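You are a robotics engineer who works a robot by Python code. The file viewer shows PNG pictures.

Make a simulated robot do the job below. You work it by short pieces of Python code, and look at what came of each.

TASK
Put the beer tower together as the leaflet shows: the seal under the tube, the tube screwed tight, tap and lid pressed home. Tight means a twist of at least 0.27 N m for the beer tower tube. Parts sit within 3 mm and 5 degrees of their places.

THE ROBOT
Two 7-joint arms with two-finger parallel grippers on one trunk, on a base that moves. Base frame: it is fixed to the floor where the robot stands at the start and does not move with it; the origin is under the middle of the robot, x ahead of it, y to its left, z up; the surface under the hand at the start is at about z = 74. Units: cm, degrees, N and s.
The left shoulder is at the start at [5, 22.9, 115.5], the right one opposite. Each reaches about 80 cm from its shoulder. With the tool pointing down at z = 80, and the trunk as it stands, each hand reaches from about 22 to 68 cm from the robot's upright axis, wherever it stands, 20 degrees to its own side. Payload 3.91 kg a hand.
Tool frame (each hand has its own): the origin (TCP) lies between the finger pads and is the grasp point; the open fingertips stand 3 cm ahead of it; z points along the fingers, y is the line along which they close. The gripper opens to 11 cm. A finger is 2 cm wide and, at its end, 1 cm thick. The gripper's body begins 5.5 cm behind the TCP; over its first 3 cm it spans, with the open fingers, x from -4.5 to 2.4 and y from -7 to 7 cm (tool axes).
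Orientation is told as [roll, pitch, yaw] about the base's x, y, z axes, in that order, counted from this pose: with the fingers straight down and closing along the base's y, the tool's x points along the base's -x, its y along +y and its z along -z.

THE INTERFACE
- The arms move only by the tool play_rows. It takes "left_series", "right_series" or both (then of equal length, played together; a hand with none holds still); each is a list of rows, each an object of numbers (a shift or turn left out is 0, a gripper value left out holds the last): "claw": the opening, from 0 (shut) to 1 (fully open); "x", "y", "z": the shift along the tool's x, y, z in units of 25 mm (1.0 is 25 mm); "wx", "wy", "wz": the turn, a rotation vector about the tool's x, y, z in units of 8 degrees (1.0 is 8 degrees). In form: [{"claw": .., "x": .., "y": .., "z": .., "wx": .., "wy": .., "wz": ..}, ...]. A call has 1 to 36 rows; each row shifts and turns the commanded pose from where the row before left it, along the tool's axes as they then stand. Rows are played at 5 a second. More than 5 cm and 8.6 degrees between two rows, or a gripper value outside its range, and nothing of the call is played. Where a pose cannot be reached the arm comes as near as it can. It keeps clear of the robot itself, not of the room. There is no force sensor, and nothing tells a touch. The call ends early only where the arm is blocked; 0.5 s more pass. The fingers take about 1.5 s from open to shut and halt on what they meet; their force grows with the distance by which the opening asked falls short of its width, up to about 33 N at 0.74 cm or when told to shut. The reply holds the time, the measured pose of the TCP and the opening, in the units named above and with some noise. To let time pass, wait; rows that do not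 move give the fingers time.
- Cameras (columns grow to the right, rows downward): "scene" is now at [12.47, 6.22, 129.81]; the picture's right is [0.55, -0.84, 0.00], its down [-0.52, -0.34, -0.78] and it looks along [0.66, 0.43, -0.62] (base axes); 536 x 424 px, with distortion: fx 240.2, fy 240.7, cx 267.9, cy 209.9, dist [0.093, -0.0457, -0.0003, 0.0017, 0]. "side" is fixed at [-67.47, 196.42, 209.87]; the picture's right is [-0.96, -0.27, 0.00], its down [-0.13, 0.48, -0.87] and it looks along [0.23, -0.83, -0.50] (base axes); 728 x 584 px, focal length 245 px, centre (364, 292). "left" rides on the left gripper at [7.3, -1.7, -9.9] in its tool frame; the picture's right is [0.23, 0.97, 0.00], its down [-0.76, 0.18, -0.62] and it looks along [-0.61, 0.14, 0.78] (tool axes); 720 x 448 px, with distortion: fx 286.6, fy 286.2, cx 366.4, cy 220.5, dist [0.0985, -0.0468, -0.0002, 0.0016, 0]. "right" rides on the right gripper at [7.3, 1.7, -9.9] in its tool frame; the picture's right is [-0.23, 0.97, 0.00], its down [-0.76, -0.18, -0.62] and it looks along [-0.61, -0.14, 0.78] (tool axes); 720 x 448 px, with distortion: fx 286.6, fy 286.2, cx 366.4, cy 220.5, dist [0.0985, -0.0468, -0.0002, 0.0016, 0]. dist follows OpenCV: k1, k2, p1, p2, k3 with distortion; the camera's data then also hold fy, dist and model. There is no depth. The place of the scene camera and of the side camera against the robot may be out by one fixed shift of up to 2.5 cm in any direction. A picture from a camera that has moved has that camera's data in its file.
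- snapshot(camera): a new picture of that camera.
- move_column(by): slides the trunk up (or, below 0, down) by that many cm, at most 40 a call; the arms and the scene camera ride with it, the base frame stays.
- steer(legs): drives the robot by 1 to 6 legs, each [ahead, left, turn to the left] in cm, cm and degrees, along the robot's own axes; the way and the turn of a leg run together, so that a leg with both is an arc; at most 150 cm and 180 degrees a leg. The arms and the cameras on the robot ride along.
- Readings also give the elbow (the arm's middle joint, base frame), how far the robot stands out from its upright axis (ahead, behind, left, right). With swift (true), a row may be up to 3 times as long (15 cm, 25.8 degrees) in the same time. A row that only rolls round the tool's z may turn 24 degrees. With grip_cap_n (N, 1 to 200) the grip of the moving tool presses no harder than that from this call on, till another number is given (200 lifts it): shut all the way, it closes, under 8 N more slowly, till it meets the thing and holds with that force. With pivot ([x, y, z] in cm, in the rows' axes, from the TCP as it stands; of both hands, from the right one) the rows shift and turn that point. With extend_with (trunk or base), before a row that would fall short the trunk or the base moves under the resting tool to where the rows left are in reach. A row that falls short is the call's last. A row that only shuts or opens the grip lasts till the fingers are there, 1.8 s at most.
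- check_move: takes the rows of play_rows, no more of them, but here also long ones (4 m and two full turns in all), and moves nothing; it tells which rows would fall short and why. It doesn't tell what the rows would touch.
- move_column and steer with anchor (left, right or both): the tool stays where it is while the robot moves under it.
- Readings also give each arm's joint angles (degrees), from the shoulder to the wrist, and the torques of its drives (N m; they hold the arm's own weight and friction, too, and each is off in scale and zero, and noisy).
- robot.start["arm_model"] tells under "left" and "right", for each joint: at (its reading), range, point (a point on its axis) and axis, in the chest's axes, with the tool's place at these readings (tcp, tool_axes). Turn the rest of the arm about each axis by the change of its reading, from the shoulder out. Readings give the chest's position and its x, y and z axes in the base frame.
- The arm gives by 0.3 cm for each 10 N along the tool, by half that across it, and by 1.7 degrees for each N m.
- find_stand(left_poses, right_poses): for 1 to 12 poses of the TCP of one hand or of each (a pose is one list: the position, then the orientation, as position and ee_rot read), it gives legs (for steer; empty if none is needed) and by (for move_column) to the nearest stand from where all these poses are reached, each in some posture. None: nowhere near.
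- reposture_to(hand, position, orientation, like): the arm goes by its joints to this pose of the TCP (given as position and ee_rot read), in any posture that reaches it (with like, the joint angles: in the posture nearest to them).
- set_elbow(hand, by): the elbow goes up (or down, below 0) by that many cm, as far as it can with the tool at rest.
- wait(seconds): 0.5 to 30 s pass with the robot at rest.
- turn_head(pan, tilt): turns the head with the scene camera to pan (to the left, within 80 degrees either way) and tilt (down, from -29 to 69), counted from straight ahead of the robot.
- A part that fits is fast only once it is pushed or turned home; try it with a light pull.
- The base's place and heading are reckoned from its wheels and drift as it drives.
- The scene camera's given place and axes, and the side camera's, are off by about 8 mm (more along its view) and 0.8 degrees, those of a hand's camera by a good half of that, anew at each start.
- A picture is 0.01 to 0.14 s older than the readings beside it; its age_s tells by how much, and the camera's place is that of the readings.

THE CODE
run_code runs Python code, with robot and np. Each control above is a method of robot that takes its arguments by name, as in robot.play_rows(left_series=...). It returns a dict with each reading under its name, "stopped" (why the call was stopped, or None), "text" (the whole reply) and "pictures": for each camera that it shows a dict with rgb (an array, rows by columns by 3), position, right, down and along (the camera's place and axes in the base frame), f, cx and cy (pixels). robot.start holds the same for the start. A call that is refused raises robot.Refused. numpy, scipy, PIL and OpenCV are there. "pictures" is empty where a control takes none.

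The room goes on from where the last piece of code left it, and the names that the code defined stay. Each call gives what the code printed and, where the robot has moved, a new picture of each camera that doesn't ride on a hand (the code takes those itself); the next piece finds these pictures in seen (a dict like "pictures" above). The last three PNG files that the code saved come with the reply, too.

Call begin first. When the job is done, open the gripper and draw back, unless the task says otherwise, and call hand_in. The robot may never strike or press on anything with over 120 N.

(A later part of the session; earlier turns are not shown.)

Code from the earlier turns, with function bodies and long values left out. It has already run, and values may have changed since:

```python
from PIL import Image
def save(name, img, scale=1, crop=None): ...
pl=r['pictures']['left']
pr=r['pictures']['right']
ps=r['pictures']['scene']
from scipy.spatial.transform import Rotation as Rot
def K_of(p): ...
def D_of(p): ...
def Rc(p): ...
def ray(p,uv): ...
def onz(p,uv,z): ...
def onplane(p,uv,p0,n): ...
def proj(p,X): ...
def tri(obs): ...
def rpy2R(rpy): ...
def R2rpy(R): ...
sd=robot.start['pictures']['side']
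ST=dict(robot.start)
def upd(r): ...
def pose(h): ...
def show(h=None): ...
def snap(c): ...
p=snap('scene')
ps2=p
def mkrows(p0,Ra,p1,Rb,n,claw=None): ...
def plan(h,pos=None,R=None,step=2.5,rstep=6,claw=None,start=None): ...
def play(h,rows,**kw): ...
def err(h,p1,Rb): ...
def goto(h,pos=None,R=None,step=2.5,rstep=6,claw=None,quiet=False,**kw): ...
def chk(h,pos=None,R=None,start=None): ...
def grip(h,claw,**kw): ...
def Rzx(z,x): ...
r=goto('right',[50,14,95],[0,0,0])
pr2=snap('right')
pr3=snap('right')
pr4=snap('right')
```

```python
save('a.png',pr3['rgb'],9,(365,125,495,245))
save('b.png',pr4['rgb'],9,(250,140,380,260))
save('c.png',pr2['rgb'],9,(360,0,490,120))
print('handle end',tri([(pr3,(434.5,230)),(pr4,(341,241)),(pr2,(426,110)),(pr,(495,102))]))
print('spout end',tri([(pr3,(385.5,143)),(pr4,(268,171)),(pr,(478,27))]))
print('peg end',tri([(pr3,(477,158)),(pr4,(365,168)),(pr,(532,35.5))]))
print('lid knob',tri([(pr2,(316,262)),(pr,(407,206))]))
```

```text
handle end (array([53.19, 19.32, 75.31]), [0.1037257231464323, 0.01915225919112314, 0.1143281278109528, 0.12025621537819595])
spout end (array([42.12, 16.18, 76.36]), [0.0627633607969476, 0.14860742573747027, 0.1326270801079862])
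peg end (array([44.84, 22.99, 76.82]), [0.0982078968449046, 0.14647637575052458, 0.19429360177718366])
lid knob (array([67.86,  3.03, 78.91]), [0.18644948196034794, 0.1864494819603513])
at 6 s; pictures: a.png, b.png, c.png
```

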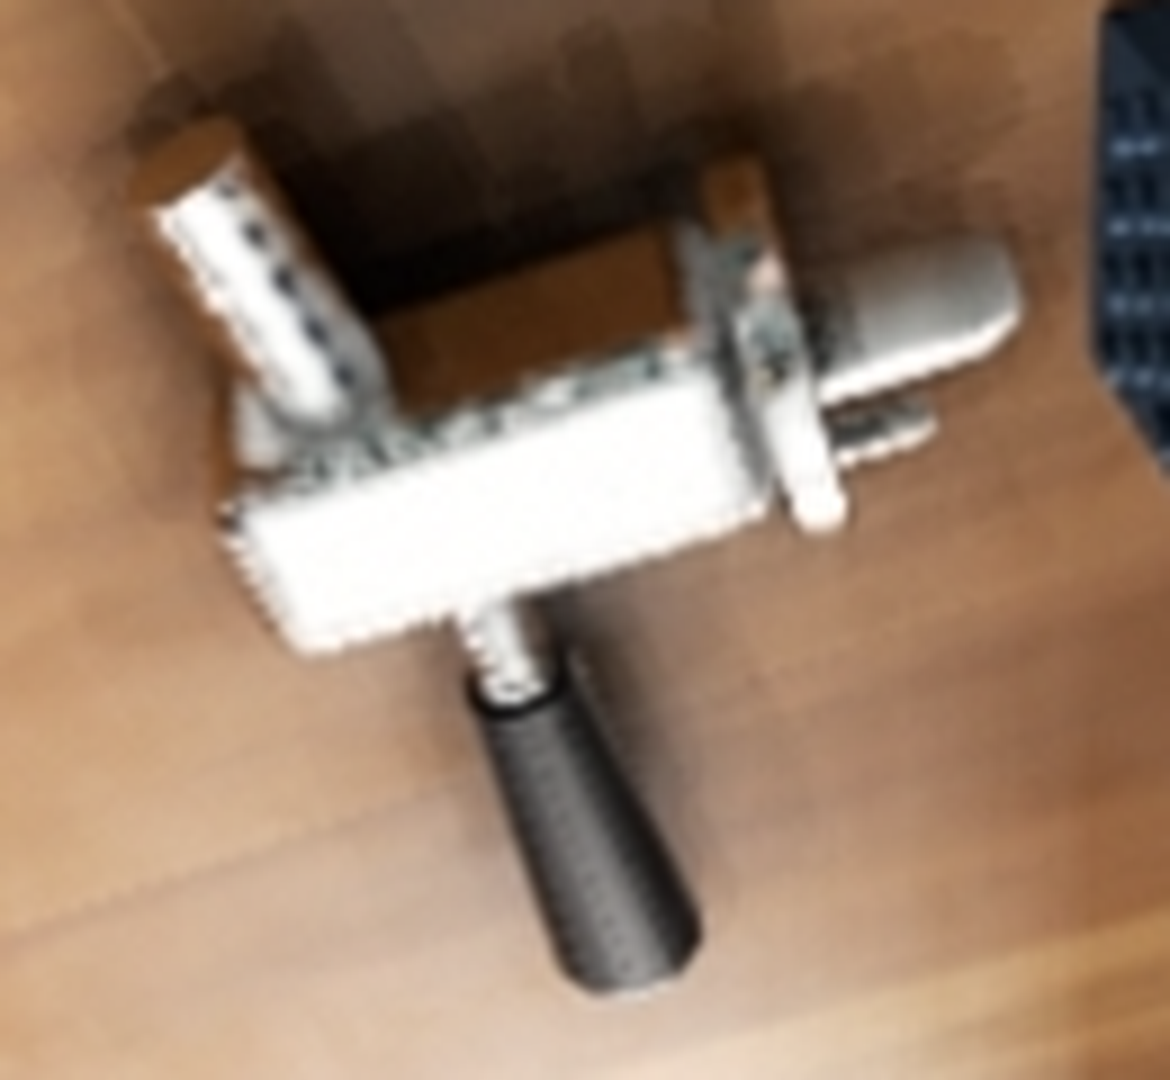

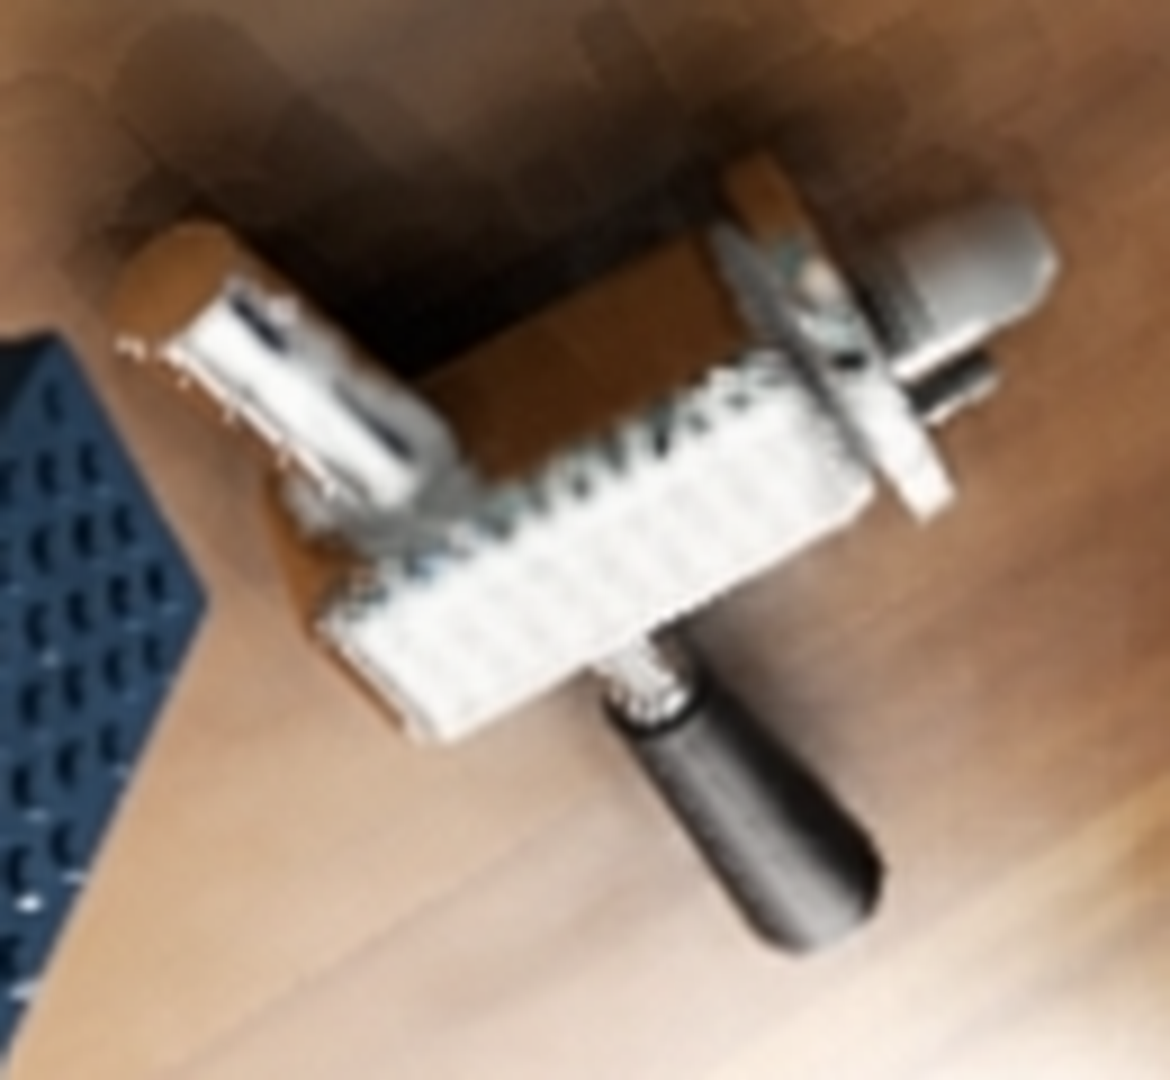

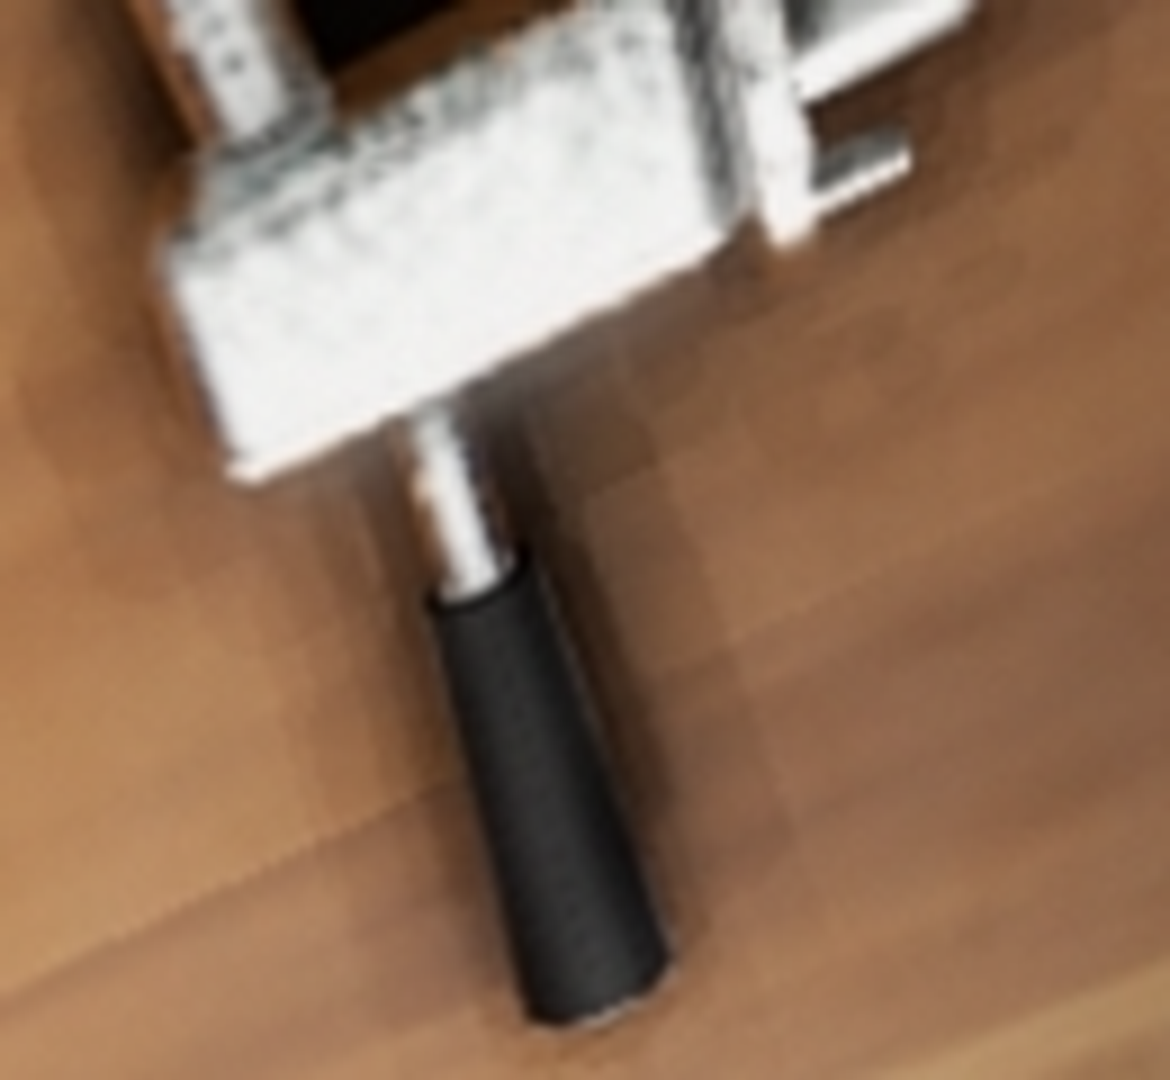

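```python
def saveR(name,img,scale=1,crop=None):
    if crop is not None:
        x0,y0,x1,y1=crop; img=img[y0:y1,x0:x1]
    save(name,img[::-1,::-1],scale)
goto('right',[42,14,100],[10,-15,0])
Rl=Rzx([0.62,0.45,-0.62],[-0.5,-0.4,-0.7])
chk('right',[58,21,101],Rl)
goto('right',[58,21,101],Rl)
p=snap('right'); pr5=p; saveR('r.png',p['rgb'],2)
```

```text
right at [42.03, 13.9, 99.94] [10.1, -15.0, 0.3] err [-0.03  0.1   0.06] [-0.1  -0.   -0.33] w 11.01 q [96.9, -3.0, -92.7, 88.2, -98.1, 77.5, -88.8]
every row is in reach
right at [58.12, 21.09, 100.99] [-2.7, -50.9, 39.2] err [-0.12 -0.09  0.01] [0.27 0.12 0.01] w 11.01 q [94.3, -11.0, -101.9, 62.2, -121.6, 44.0, -125.0]
at 10 s; pictures: scene, side, r.png
```

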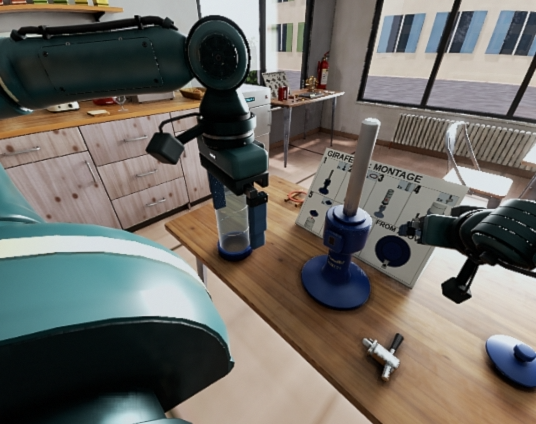

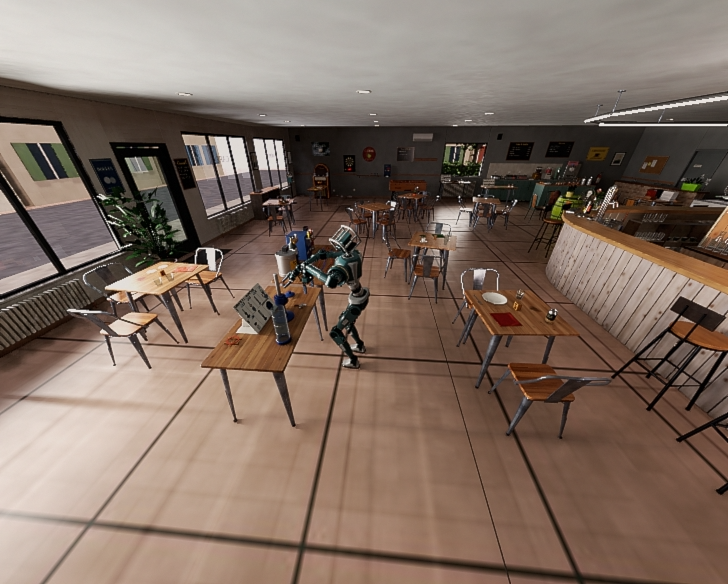

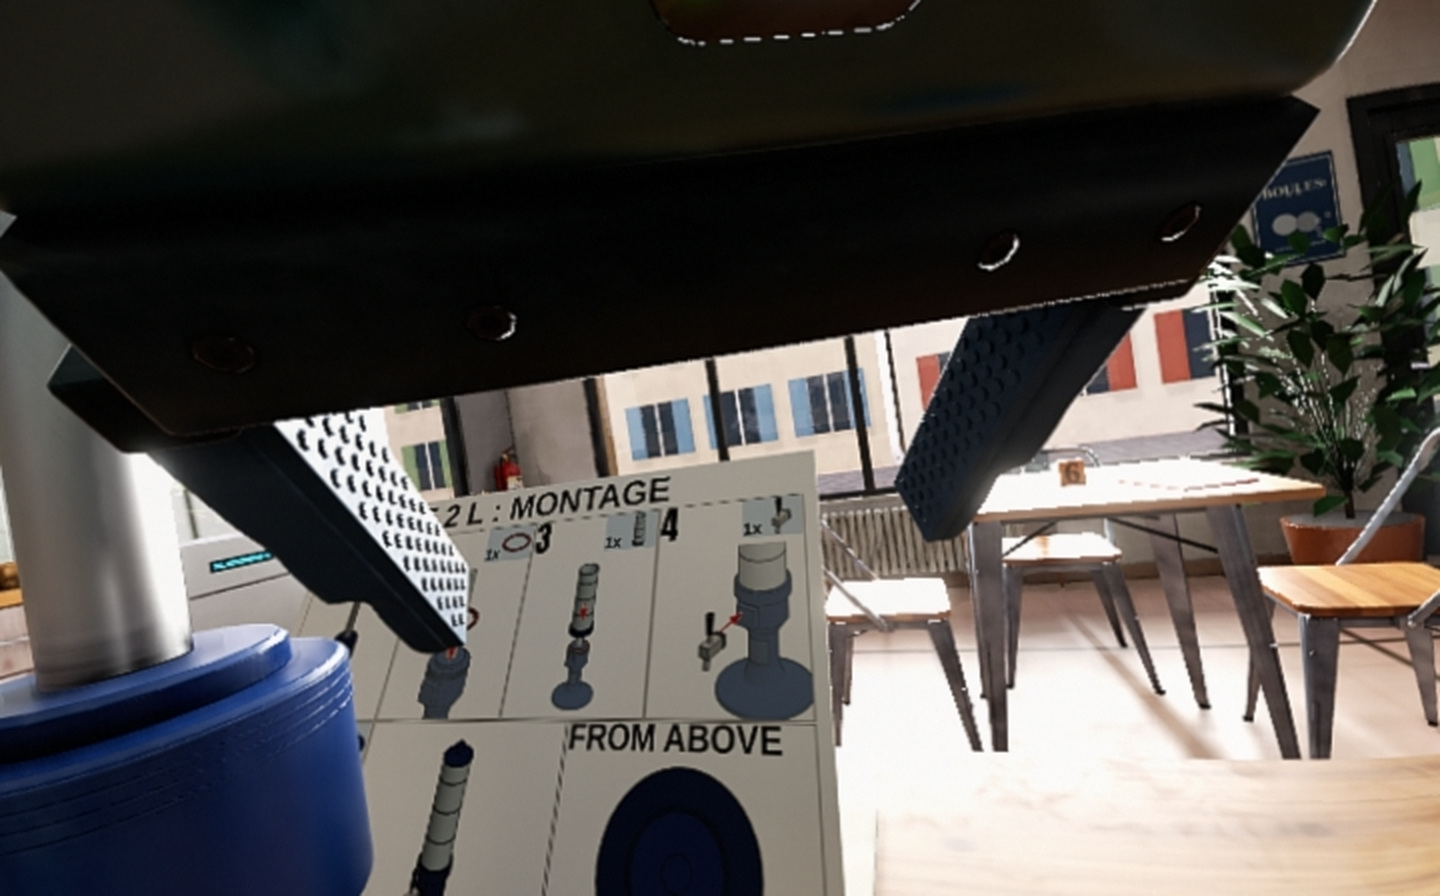

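```python
goto('left',[18,52,124],[0,0,0])
goto('right',[42,16,102],Rl)
Rl2=Rzx([0.8,0.45,-0.42],[0,0,-1])
goto('right',[38,29,96],Rl2)
p=snap('right'); pr6=p; saveR('r.png',p['rgb'],2)
Rl3=Rzx([0.6,0.45,-0.75],[0,0,-1])
goto('right',[40,28,105],Rl3)
p=snap('right'); pr7=p; saveR('r2.png',p['rgb'],2)
```

```text
left at [17.9, 51.98, 124.15] [-0.1, 0.0, 0.0] err [ 0.1   0.02 -0.15] [0.1 0.  0. ] w 11.0 q [45.9, 134.7, -24.7, 100.1, 126.9, -110.6, -10.1]
right at [41.86, 16.02, 102.09] [-2.5, -51.1, 38.9] err [ 0.14 -0.02 -0.09] [0.05 0.19 0.16] w 11.01 q [100.4, 0.7, -101.0, 107.6, -136.2, 65.7, -94.2]
right at [38.22, 27.91, 96.4] [0.1, -64.0, 30.0] err [-0.22  1.09 -0.4 ] [ 0.66 -1.25 -0.73] w 11.01 q [80.6, -23.5, -103.9, 85.7, -163.4, 77.4, -84.3]
right at [40.18, 27.96, 104.89] [0.0, -44.8, 36.9] err [-0.18  0.04  0.11] [ 0.12 -0.16 -0.03] w 11.01 q [89.5, -21.6, -84.8, 79.4, -132.3, 76.0, -112.6]
at 17 s; pictures: scene, side, r.png, r2.png
```

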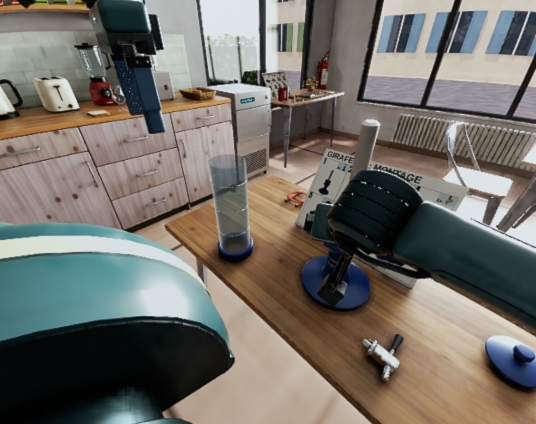

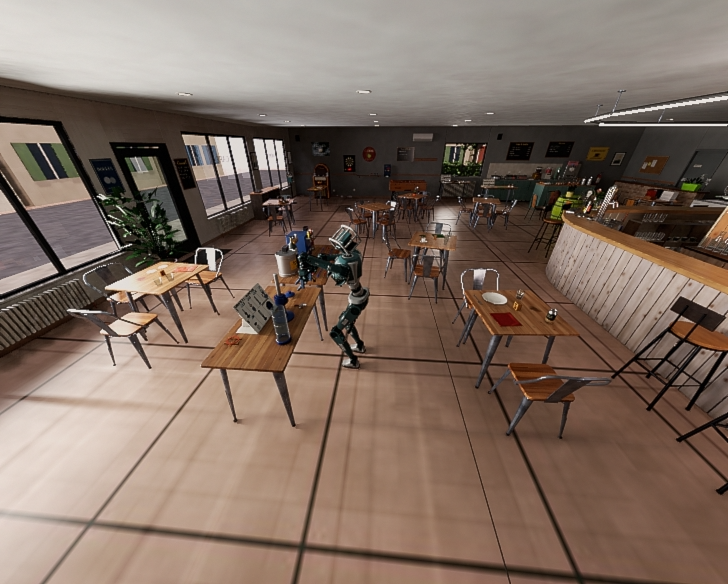

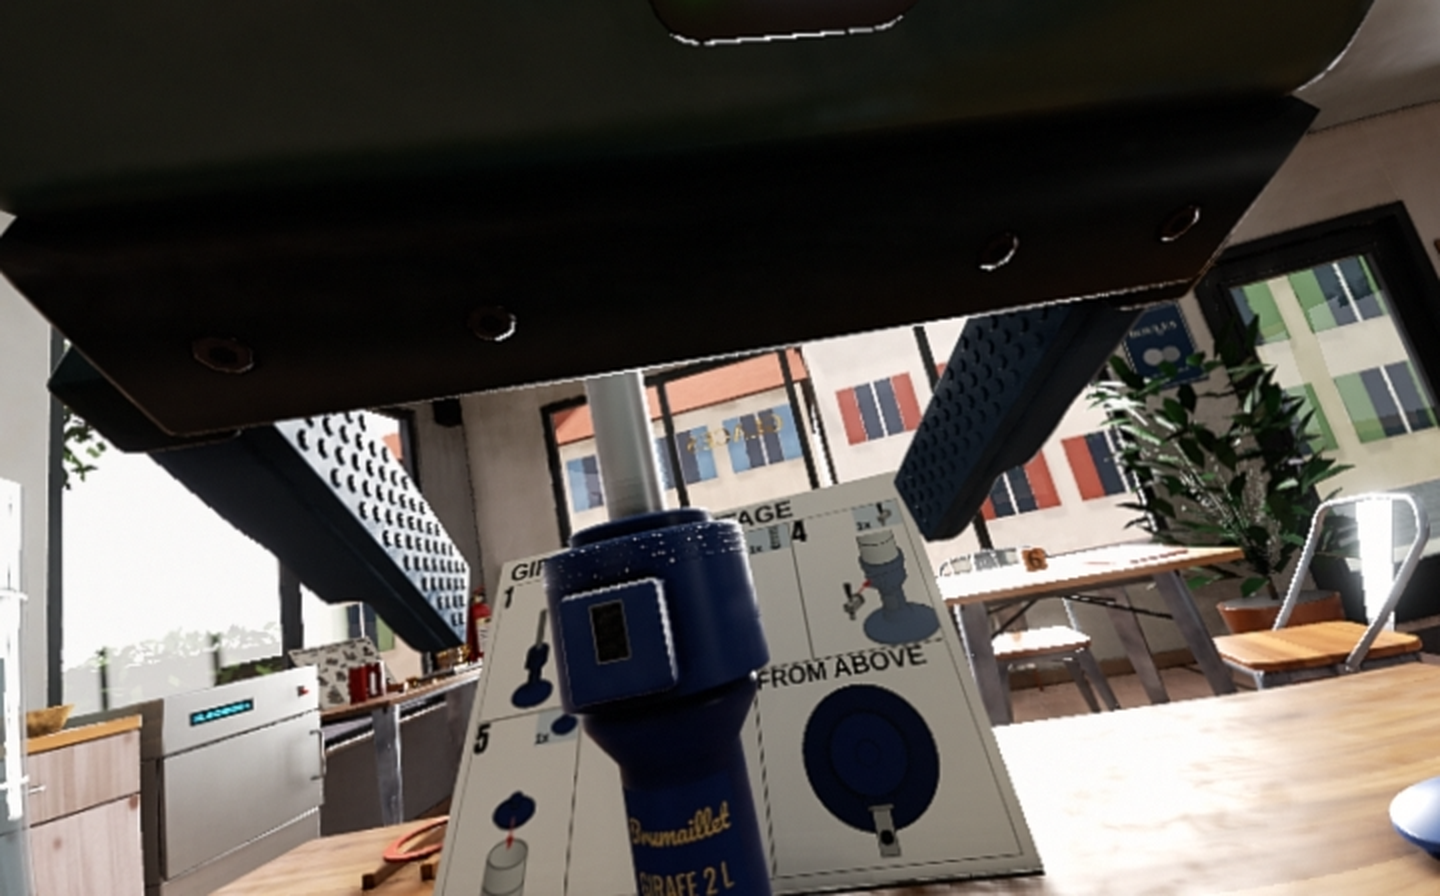

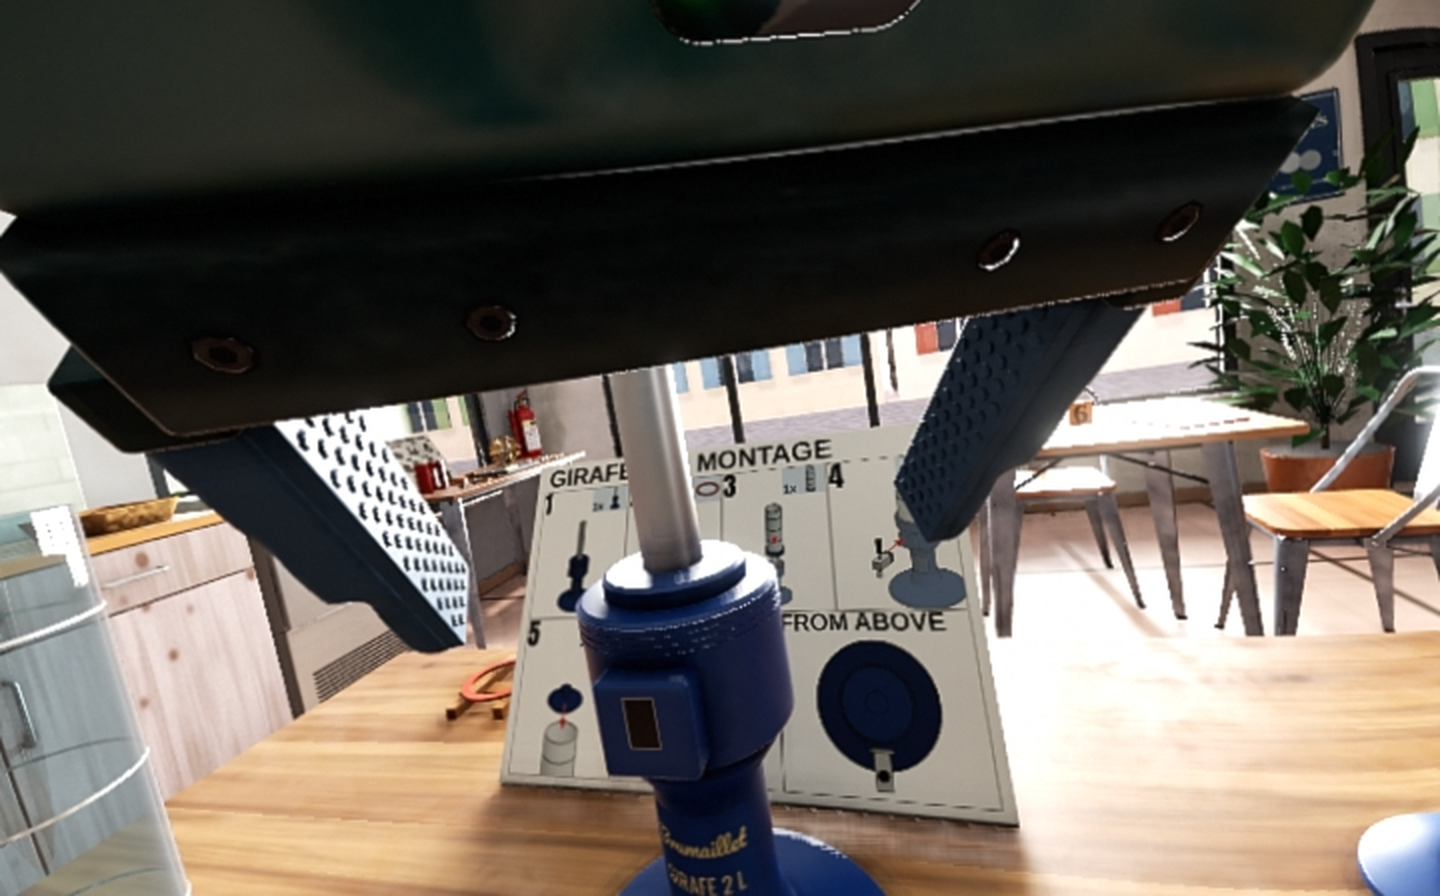

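```python
from PIL import ImageDraw
def zoom(name,p,crop,scale,rot=False,pts=None,lines=None,grid=10,gain=1.0,gamma=1.0):
    x0,y0,x1,y1=crop
    img=p['rgb'][y0:y1,x0:x1].astype(float)
    img=np.clip(255*(np.clip(img*gain/255,0,1))**gamma,0,255).astype(np.uint8)
    im=Image.fromarray(img).resize(((x1-x0)*scale,(y1-y0)*scale),Image.BICUBIC)
    W,H=im.size
    if rot: im=im.rotate(180)
    def T(u,v):
        a,b=(u-x0+0.5)*scale,(v-y0+0.5)*scale
        return (W-a,H-b) if rot else (a,b)
    d=ImageDraw.Draw(im)
    if grid:
        for u in range((x0//grid+1)*grid,x1,grid):
            a,_=T(u,y0); d.line([(a,0),(a,8)],fill=(255,255,0)); d.line([(a,H-8),(a,H)],fill=(255,255,0)); d.text((a+2,8),str(u),fill=(0,255,0))
        for v in range((y0//grid+1)*grid,y1,grid):
            _,b=T(x0,v); d.line([(0,b),(8,b)],fill=(255,255,0)); d.line([(W-8,b),(W,b)],fill=(255,255,0)); d.text((10,b-5),str(v),fill=(0,255,0))
    cols=[(0,255,0),(255,0,255),(0,255,255),(255,255,0),(255,80,80)]
    for i,L in enumerate(lines or []):
        uv=proj(p,L); d.line([T(*q) for q in uv],fill=cols[i%5],width=1)
    for X in (pts if pts is not None else []):
        a,b=T(*proj(p,X)[0]); d.line([(a-6,b),(a+6,b)],fill=(255,0,0)); d.line([(a,b-6),(a,b+6)],fill=(255,0,0))
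    im.save(name)
    def inv(a,b):
        if rot: a,b=W-a,H-b
        return (a/scale+x0-0.5,b/scale+y0-0.5)
    return inv
def circ(c,r,n=(0,0,1),N=72):
    n=np.array(n,float);n/=np.linalg.norm(n);a=np.cross(n,[0.31,0.93,0.2]);a/=np.linalg.norm(a);b=np.cross(n,a)
    t=np.linspace(0,2*np.pi,N+1)[:,None]; return np.array(c,float)+r*(np.cos(t)*a+np.sin(t)*b)
i7=zoom('a.png',pr7,(310,40,450,200),7,True,gamma=0.7)
i6=zoom('b.png',pr6,(320,60,460,210),7,True,gamma=0.7)
i5=zoom('c.png',pr5,(520,0,720,170),6,True,gamma=0.7)
```

```text
at 17 s; pictures: a.png, b.png, c.png
```

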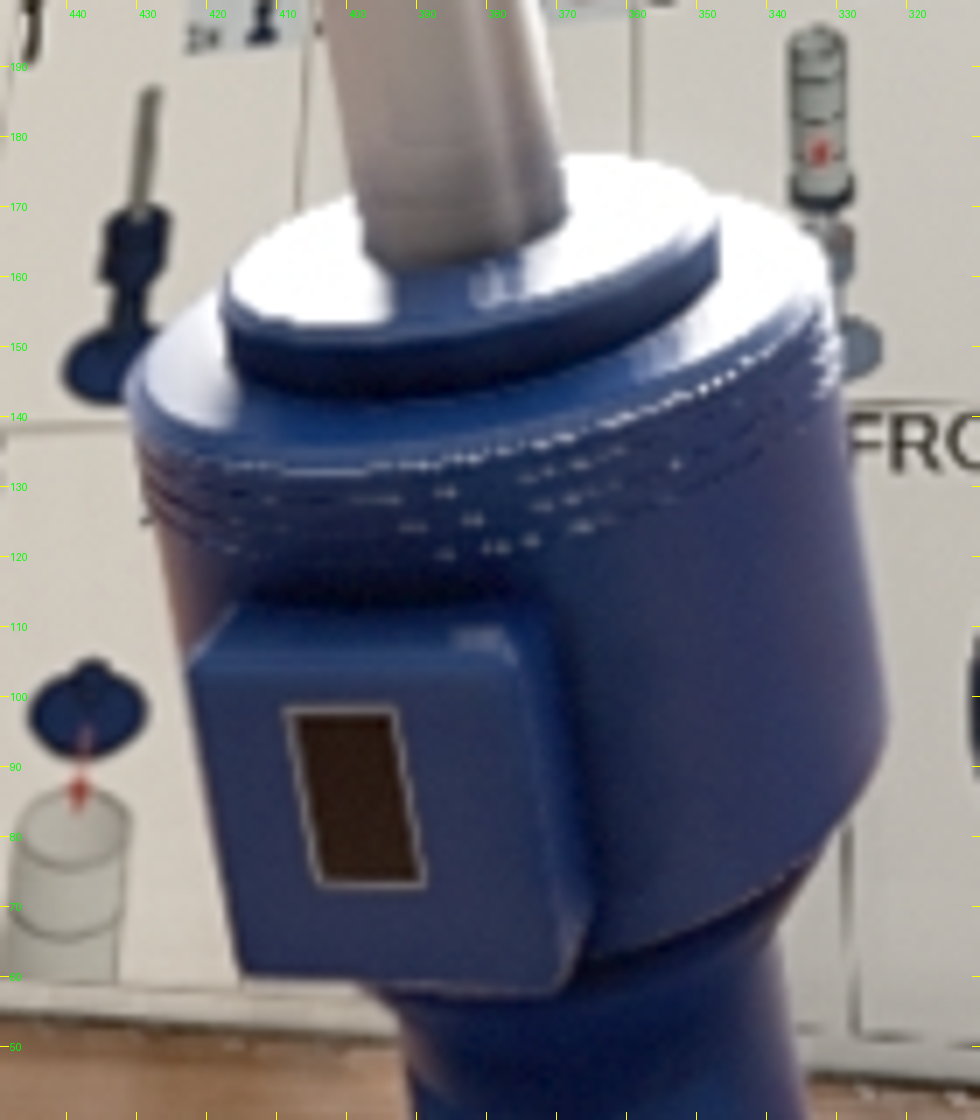

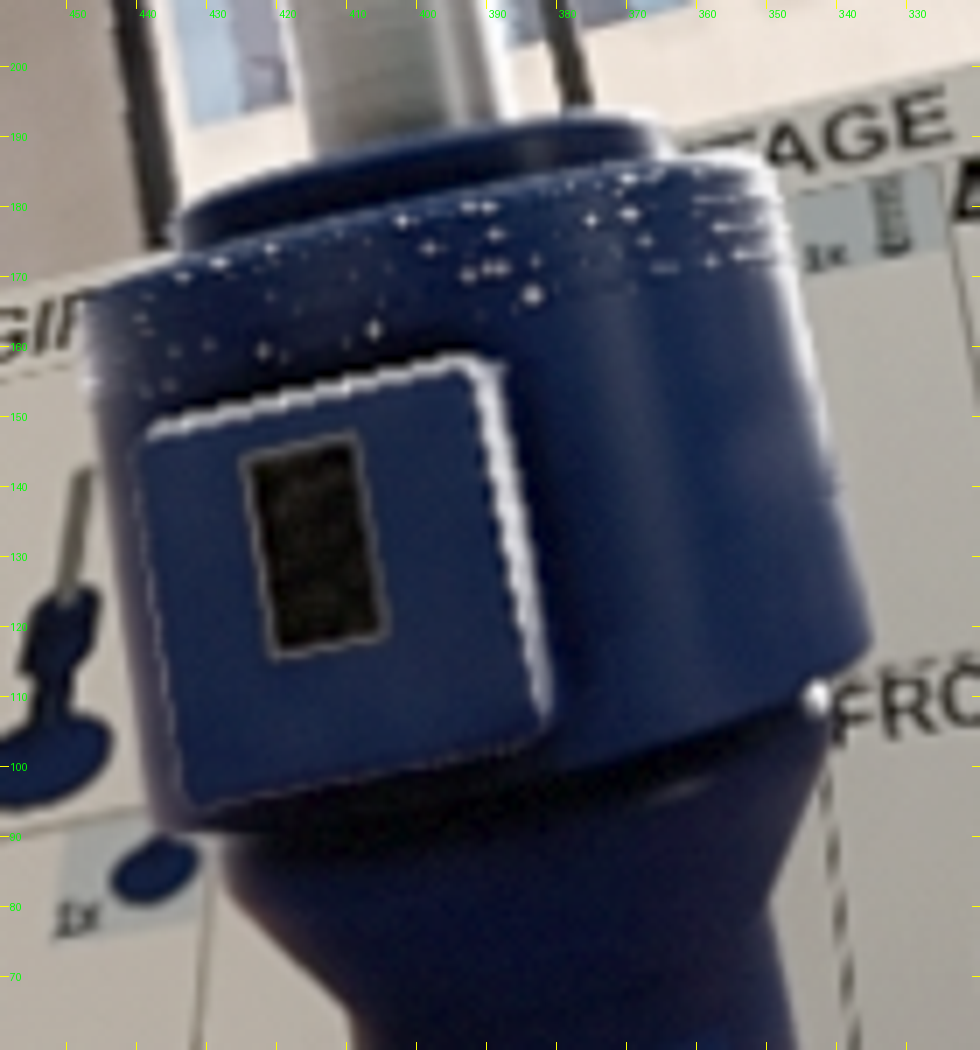

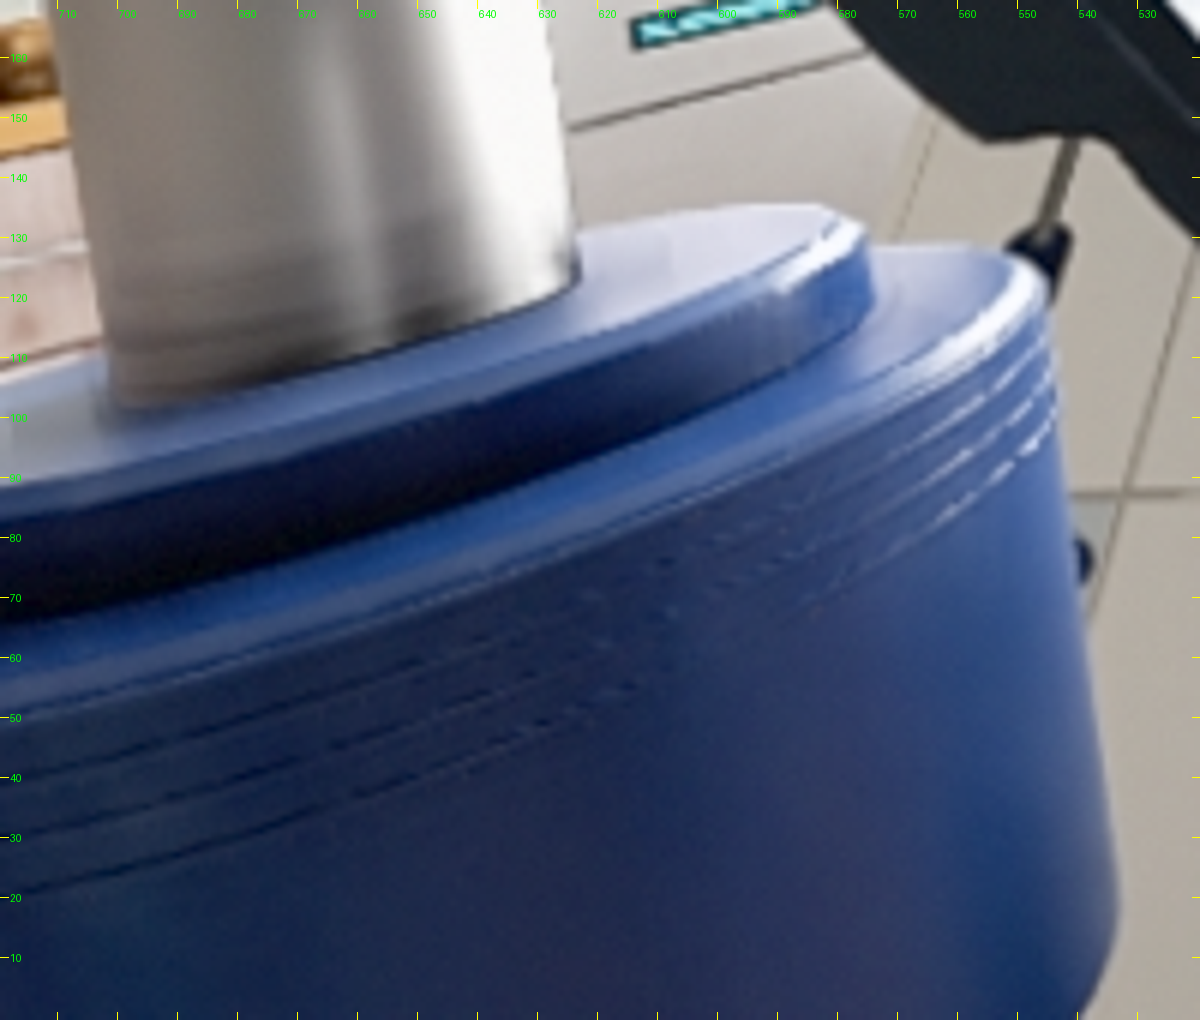

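```python
from scipy.optimize import least_squares
for n,a,b in [('TL',(287,708),(243,455)),('TR',(394,708),(355,435)),('BR',(425,887),(386,636)),('BL',(318,885),(275,658))]:
    print(n,tri([(pr7,i7(*a)),(pr6,i6(*b))]))
def linedist(p,uv,c,ax=(0,0,1)):
    o,d=ray(p,uv); n=np.cross(d,ax); n/=np.linalg.norm(n); return (np.array(c)-o)@n
def circres(p,uv,c,r,n=(0,0,1)):
    q=proj(p,circ(c,r,n,360)); a=q[:-1];b=q[1:]; ab=b-a; t=np.clip(((np.array(uv)-a)*ab).sum(1)/((ab*ab).sum(1)+1e-12),0,1)
    return np.min(np.linalg.norm(a+t[:,None]*ab-np.array(uv),axis=1))
rod=[(pr7,i7(326,10)),(pr7,i7(358,200)),(pr7,i7(531,10)),(pr7,i7(566,190)),(pr6,i6(290,20)),(pr6,i6(313,150)),(pr6,i6(495,10)),(pr6,i6(517,110)),(pr5,i5(57,10)),(pr5,i5(100,330)),(pr5,i5(577,240)),(pr5,i5(548,60))]
head=[(pr7,i7(160,550)),(pr7,i7(185,640)),(pr7,i7(852,450)),(pr7,i7(884,680)),(pr6,i6(100,480)),(pr6,i6(140,760)),(pr6,i6(820,400)),(pr6,i6(865,600)),(pr5,i5(1075,520)),(pr5,i5(1112,820))]
spb=[(pr7,i7(240,380)),(pr7,i7(350,399)),(pr7,i7(500,381)),(pr7,i7(640,335)),(pr7,i7(715,283)),(pr5,i5(20,622)),(pr5,i5(300,542)),(pr5,i5(600,440)),(pr5,i5(800,358)),(pr5,i5(870,312))]
rdb=[(pr7,i7(372,257)),(pr7,i7(420,267)),(pr7,i7(500,253)),(pr7,i7(560,226)),(pr5,i5(150,408)),(pr5,i5(350,360)),(pr5,i5(550,295))]
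def f(x):
    c=np.array([x[0],x[1],0])
    r=[(abs(linedist(p,uv,c))-x[2])*12 for p,uv in rod]+[(abs(linedist(p,uv,c))-x[3])*12 for p,uv in head]
    r+=[circres(p,uv,[x[0],x[1],x[4]],x[5]) for p,uv in spb]+[circres(p,uv,[x[0],x[1],x[6]],x[2]) for p,uv in rdb]
    return r
s=least_squares(f,[52,38,1.5,5,96,3.5,97]); print(s.x,np.abs(s.fun).max())
B=s.x
L=[circ([B[0],B[1],B[4]],B[3]),circ([B[0],B[1],B[4]],B[5]),circ([B[0],B[1],B[6]],B[5]),circ([B[0],B[1],B[6]],B[2])]
zoom('a.png',pr7,(310,40,450,200),6,True,gamma=0.7,lines=L)
zoom('b.png',pr4,(400,50,600,250),5,False,gamma=0.7,lines=[circ([B[0],B[1],74],9.5),circ([B[0],B[1],75],9.5)])
for uv in [(341,180),(294,212),(388,210)]: print(onz(pl,uv,74.5))
```

```text
TL (array([47.28, 37.97, 93.92]), [0.013434710914619574, 0.013434710914624039])
TR (array([47.63, 36.65, 93.86]), [0.014379859042564539, 0.014379859042568008])
BR (array([47.58, 36.63, 91.63]), [0.02939550873627025, 0.029395508736276117])
BL (array([47.27, 37.96, 91.65]), [0.004570106158116841, 0.00457010615811371])
[53.88 38.65  1.54  5.18 94.93  4.7  97.31] 13.355750934538927
[44.71 38.09 74.5 ]
[54.11 30.28 74.5 ]
[49.34 48.38 74.5 ]
at 17 s; pictures: a.png, b.png
```

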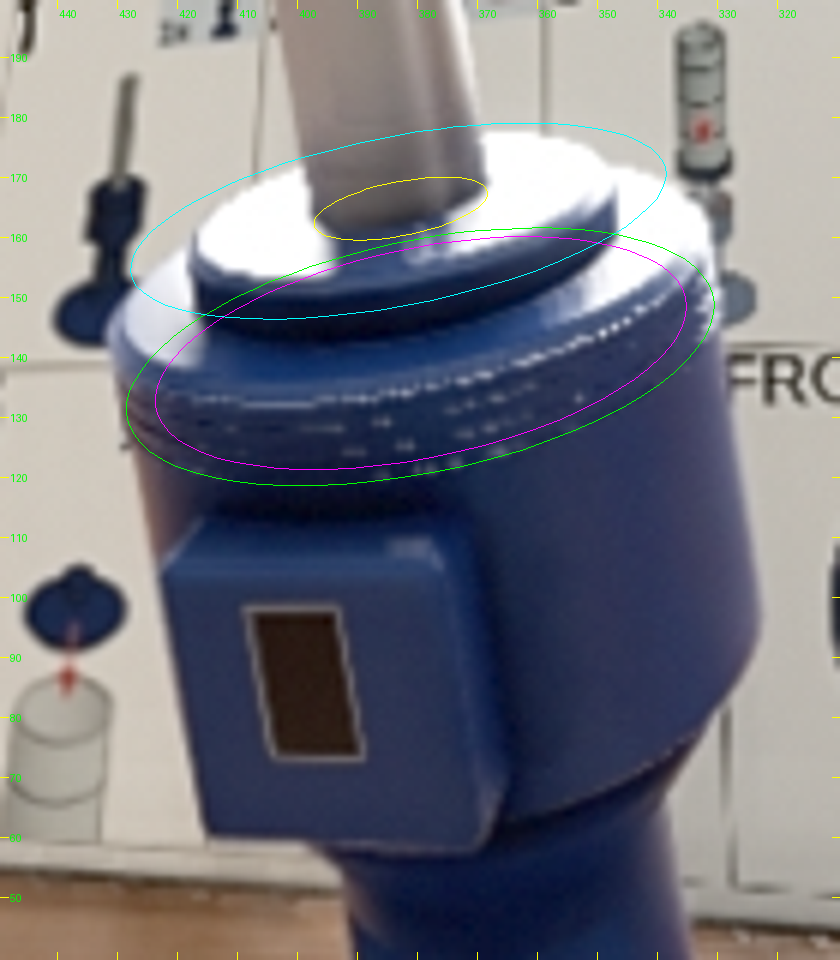

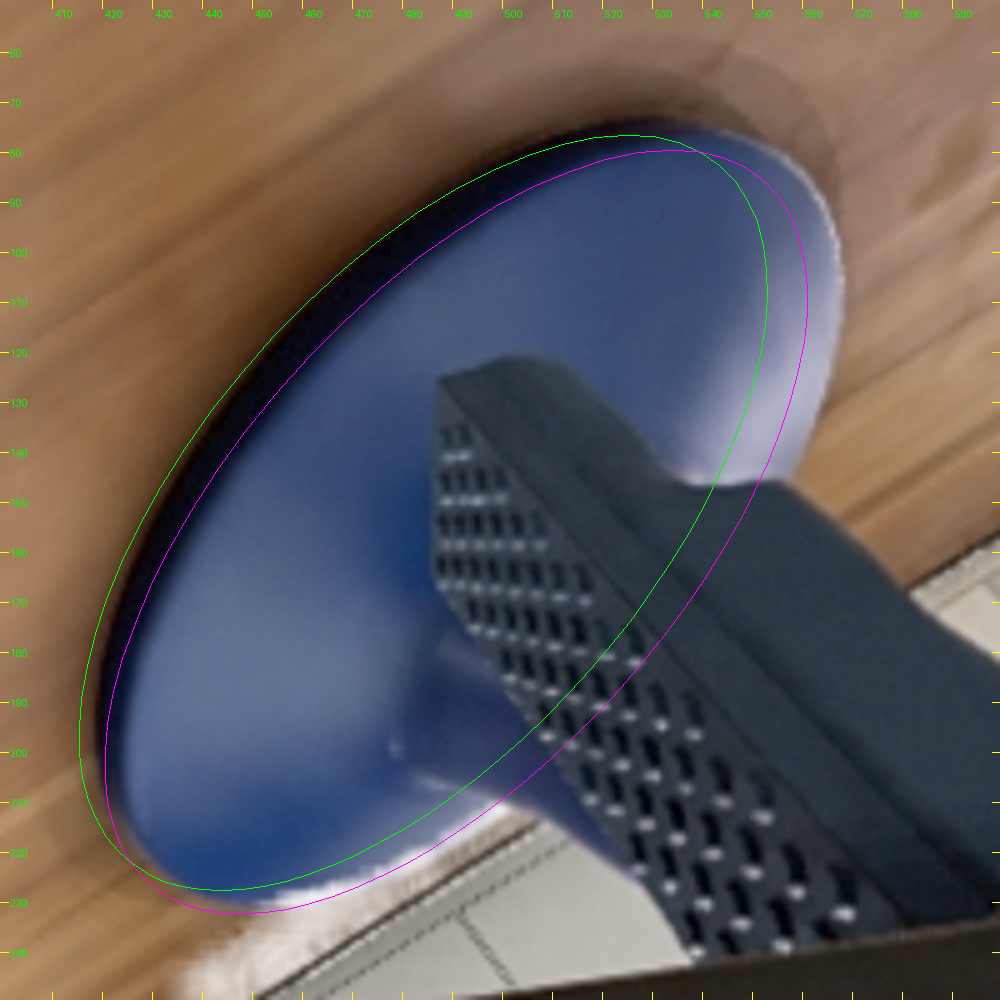

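```python
s=least_squares(f,[53.9,38.65,1.54,5.18,96.8,3.65,97.7]); print(s.x,np.abs(s.fun).max())
B=s.x
L=[circ([B[0],B[1],B[4]],B[3]),circ([B[0],B[1],B[4]],B[5]),circ([B[0],B[1],B[6]],B[5]),circ([B[0],B[1],B[6]],B[2])]
zoom('a.png',pr7,(310,40,450,200),6,True,gamma=0.7,lines=L)
zoom('c.png',pr5,(520,0,720,170),5,True,gamma=0.7,lines=L)
```

```text
[53.82 38.63  1.56  5.18 96.72  4.02 97.59] 1.6466219822054278
at 17 s; pictures: a.png, c.png
```

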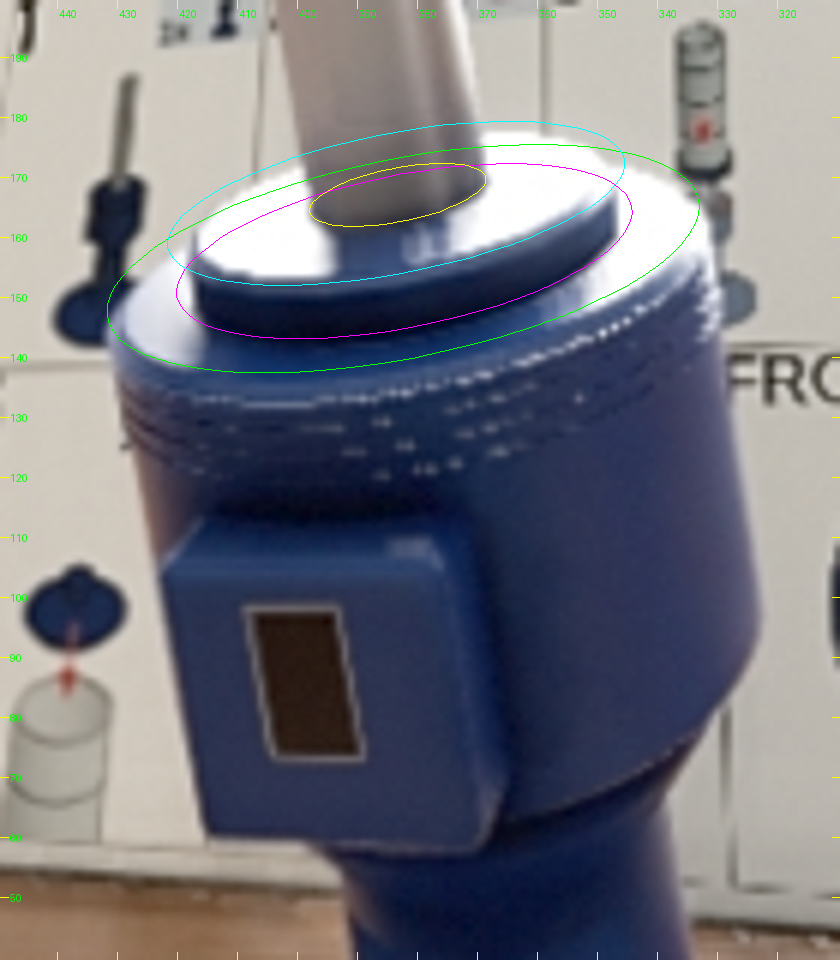

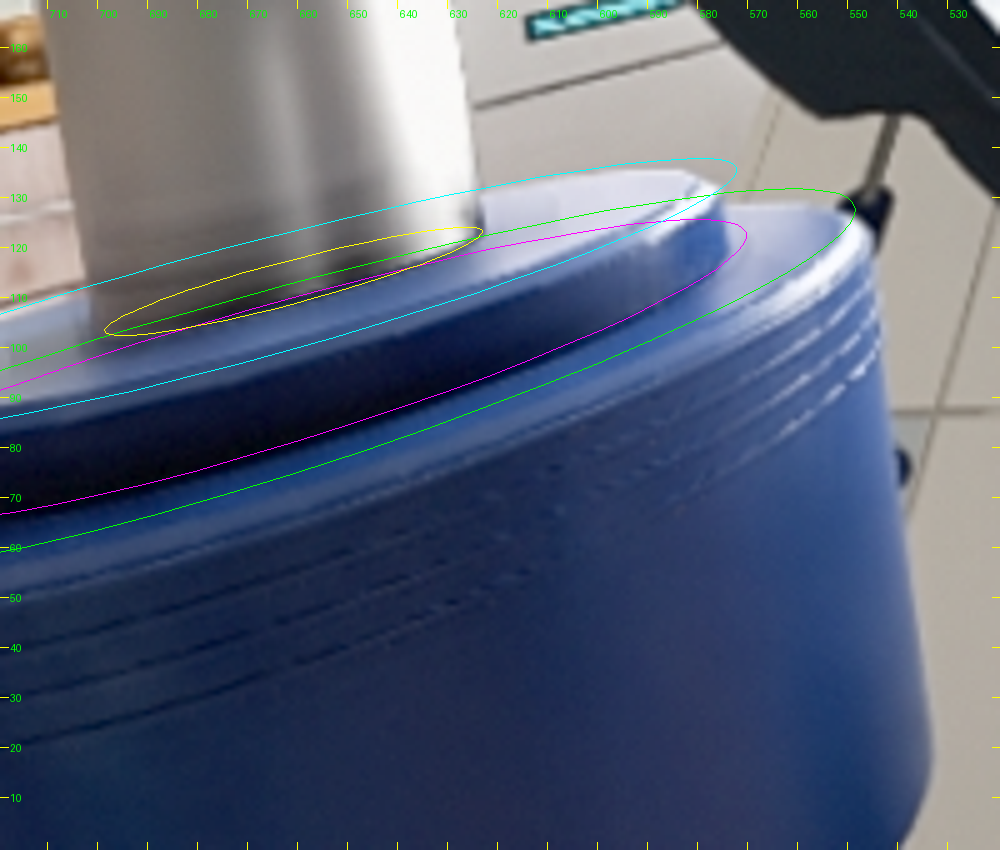

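```python
AM=robot.start['arm_model']
def fk_chest(h,q,allp=False):
    m=AM[h]; R=np.eye(3); t=np.zeros(3); pts=[]; axs=[]
    for i in range(7):
        a=np.array(m['axis'][i]);a=a/np.linalg.norm(a); pt=np.array(m['point'][i])
        pts.append(R@pt+t); axs.append(R@a)
        Ri=Rot.from_rotvec(a*np.radians(q[i]-m['at'][i])).as_matrix()
        t=R@(pt-Ri@pt)+t; R=R@Ri
    p=R@np.array(m['tcp'])+t; Rt=R@np.array(m['tool_axes']).T
    return (p,Rt,np.array(pts),np.array(axs)) if allp else (p,Rt)
def chest(): return np.array(ST['chest position']),np.array(ST['chest axes']).T
def mkchest(x,y,hd,z=115.5): return np.array([x,y,z]),Rot.from_euler('z',hd,degrees=True).as_matrix()
def fk(h,q,ch=None):
    c,Cr=ch or chest(); p,R,pts,ax=fk_chest(h,q,True); return c+Cr@p,Cr@R,c+pts@Cr.T,ax@Cr.T
def ik1(h,pos,R,q0,ch=None,margin=4,iters=80,wc=0.0):
    rg=np.array(AM[h]['range']); lo=rg[:,0]+margin; hi=rg[:,1]-margin; q=np.clip(np.array(q0,float),lo,hi)
    for it in range(iters):
        p,Rq,pts,ax=fk(h,q,ch)
        e=np.r_[pos-p,30*Rot.from_matrix(R@Rq.T).as_rotvec()]
        if np.linalg.norm(e)<0.02: return q,True
        J=np.r_[np.cross(ax,p-pts).T,30*ax.T]
        act=np.ones(7)
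        for k in range(3):
            Ja=J*act; dq=np.degrees(Ja.T@np.linalg.solve(Ja@Ja.T+4*np.eye(6),e))
            bad=((q>=hi-1e-6)&(dq>0))|((q<=lo+1e-6)&(dq<0))
            if not bad.any(): break
            act[bad]=0
        m=np.abs(dq).max()
        if m>20: dq*=20/m
        q=np.clip(q+dq,lo,hi)
    return q,False
def iks(h,pos,R,ch=None,n=30,seed=0,top=6,pr=True):
    rs=np.random.RandomState(seed); rg=np.array(AM[h]['range']); out=[]
    for i in range(n):
        q,ok=ik1(h,np.array(pos,float),R,rs.uniform(rg[:,0],rg[:,1]),ch)
        if ok and all(np.abs(q-o[1]).max()>15 for o in out):
            out.append((min((q-rg[:,0]).min(),(rg[:,1]-q).min()),q,fk(h,q,ch)[2][3]))
    out.sort(key=lambda o:-o[0])
    if pr:
        for o in out[:top]: print('  m%.0f'%o[0],np.round(o[1]),'elbow',np.round(o[2]))
        if not out: print('  none')
    return out
print(fk('right',ST['right_joint angles'])[0],ST['right_position'],R2rpy(fk('right',ST['right_joint angles'])[1]),ST['right_ee_rot'])
def Rside(head,tilt,camup=True):
    a,t=np.radians(head),np.radians(tilt)
    return Rzx([np.cos(a)*np.cos(t),np.sin(a)*np.cos(t),-np.sin(t)],[0,0,1 if camup else -1])
for h in ['left','right']:
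    print(h,'place seal'); 
    for hd in ([10,-20] if h=='left' else [10,40]):
        print(hd); iks(h,[51.5,38.5,99],Rside(hd,30),mkchest(0,29,10))
for uv in [(130,232),(205,198),(255,178),(10,290)]: print(onz(ps2,uv,0))
for uv in [(201,365),(284,371),(320,287),(267,287)]: print(onz(sd,uv,74))
```

```text
[ 40.14  28.11 104.99] [40.18, 27.96, 104.89] [ -0.08 -44.85  36.87] [0.0, -44.8, 36.9]
left place seal
10
  m21 [  59.   15.  -72.  109.    4.  -94. -107.] elbow [ 26.  63. 101.]
  m19 [  31.   -4.  -43.  109.  -22.  -89. -141.] elbow [18. 52. 90.]
  m7 [ 22. -16. -33. 109. 149.  82.  24.] elbow [15. 45. 89.]
  m4 [  20.  -19.  -31.  109.  -33.  -80. -159.] elbow [14. 44. 89.]
  m4 [  81.   18.  -94.  109. -160.   90.   94.] elbow [ 29.  65. 111.]
-20
  m30 [  56.   28.  -65.  114.   22.  -64. -131.] elbow [ 22.  70. 101.]
  m30 [  77.   33.  -89.  114.   24.  -56. -111.] elbow [ 24.  72. 109.]
  m25 [ 106.   26. -122.  114.   20.  -46.  -79.] elbow [ 26.  69. 122.]
  m9 [  32.    9.  -36.  114.   14.  -74. -163.] elbow [18. 59. 90.]
  m7 [  88.   32. -101.  114. -157.   52.   80.] elbow [ 25.  72. 114.]
  m7 [  67.   32.  -78.  114. -157.   60.   59.] elbow [ 23.  71. 105.]
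right place seal
10
  m21 [  62.   14.  -74.  107.    5.  -94. -105.] elbow [ 37.   6. 101.]
  m18 [  31.   -5.  -43.  107.  -23.  -89. -141.] elbow [25. 14. 90.]
  m7 [ 22. -16. -34. 107. 148.  82.  26.] elbow [20. 19. 89.]
  m5 [  83.   16.  -96.  107. -159.   89.   96.] elbow [ 40.   6. 112.]
  m4 [  20.  -19.  -32.  107.  -34.  -80. -157.] elbow [19. 20. 89.]
40
  m31 [  56.   27.  -65.  113.   21.  -65. -131.] elbow [ 35.  -1. 100.]
  m31 [  77.   31.  -89.  113.   24.  -57. -111.] elbow [ 38.  -2. 109.]
  m28 [ 104.   25. -119.  113.   21.  -47.  -81.] elbow [ 39.   1. 122.]
  m11 [  33.    9.  -38.  113.   13.  -73. -161.] elbow [27.  7. 91.]
  m7 [  67.   30.  -77.  113. -157.   61.   59.] elbow [ 37.  -2. 105.]
  m6 [ 122.   10. -141.  113.   12.  -40.  -48.] elbow [ 36.   8. 131.]
[  5.66 201.45   0.  ]
[ 76.35 216.17   0.  ]
[141.38 224.1    0.  ]
[-65.43 183.48   0.  ]
[ 81.58 104.85  74.  ]
[20.12 93.6  74.  ]
[ 47.   -27.05  74.  ]
[105.56 -10.78  74.  ]
at 17 s; pictures: none, as the robot has not moved
```

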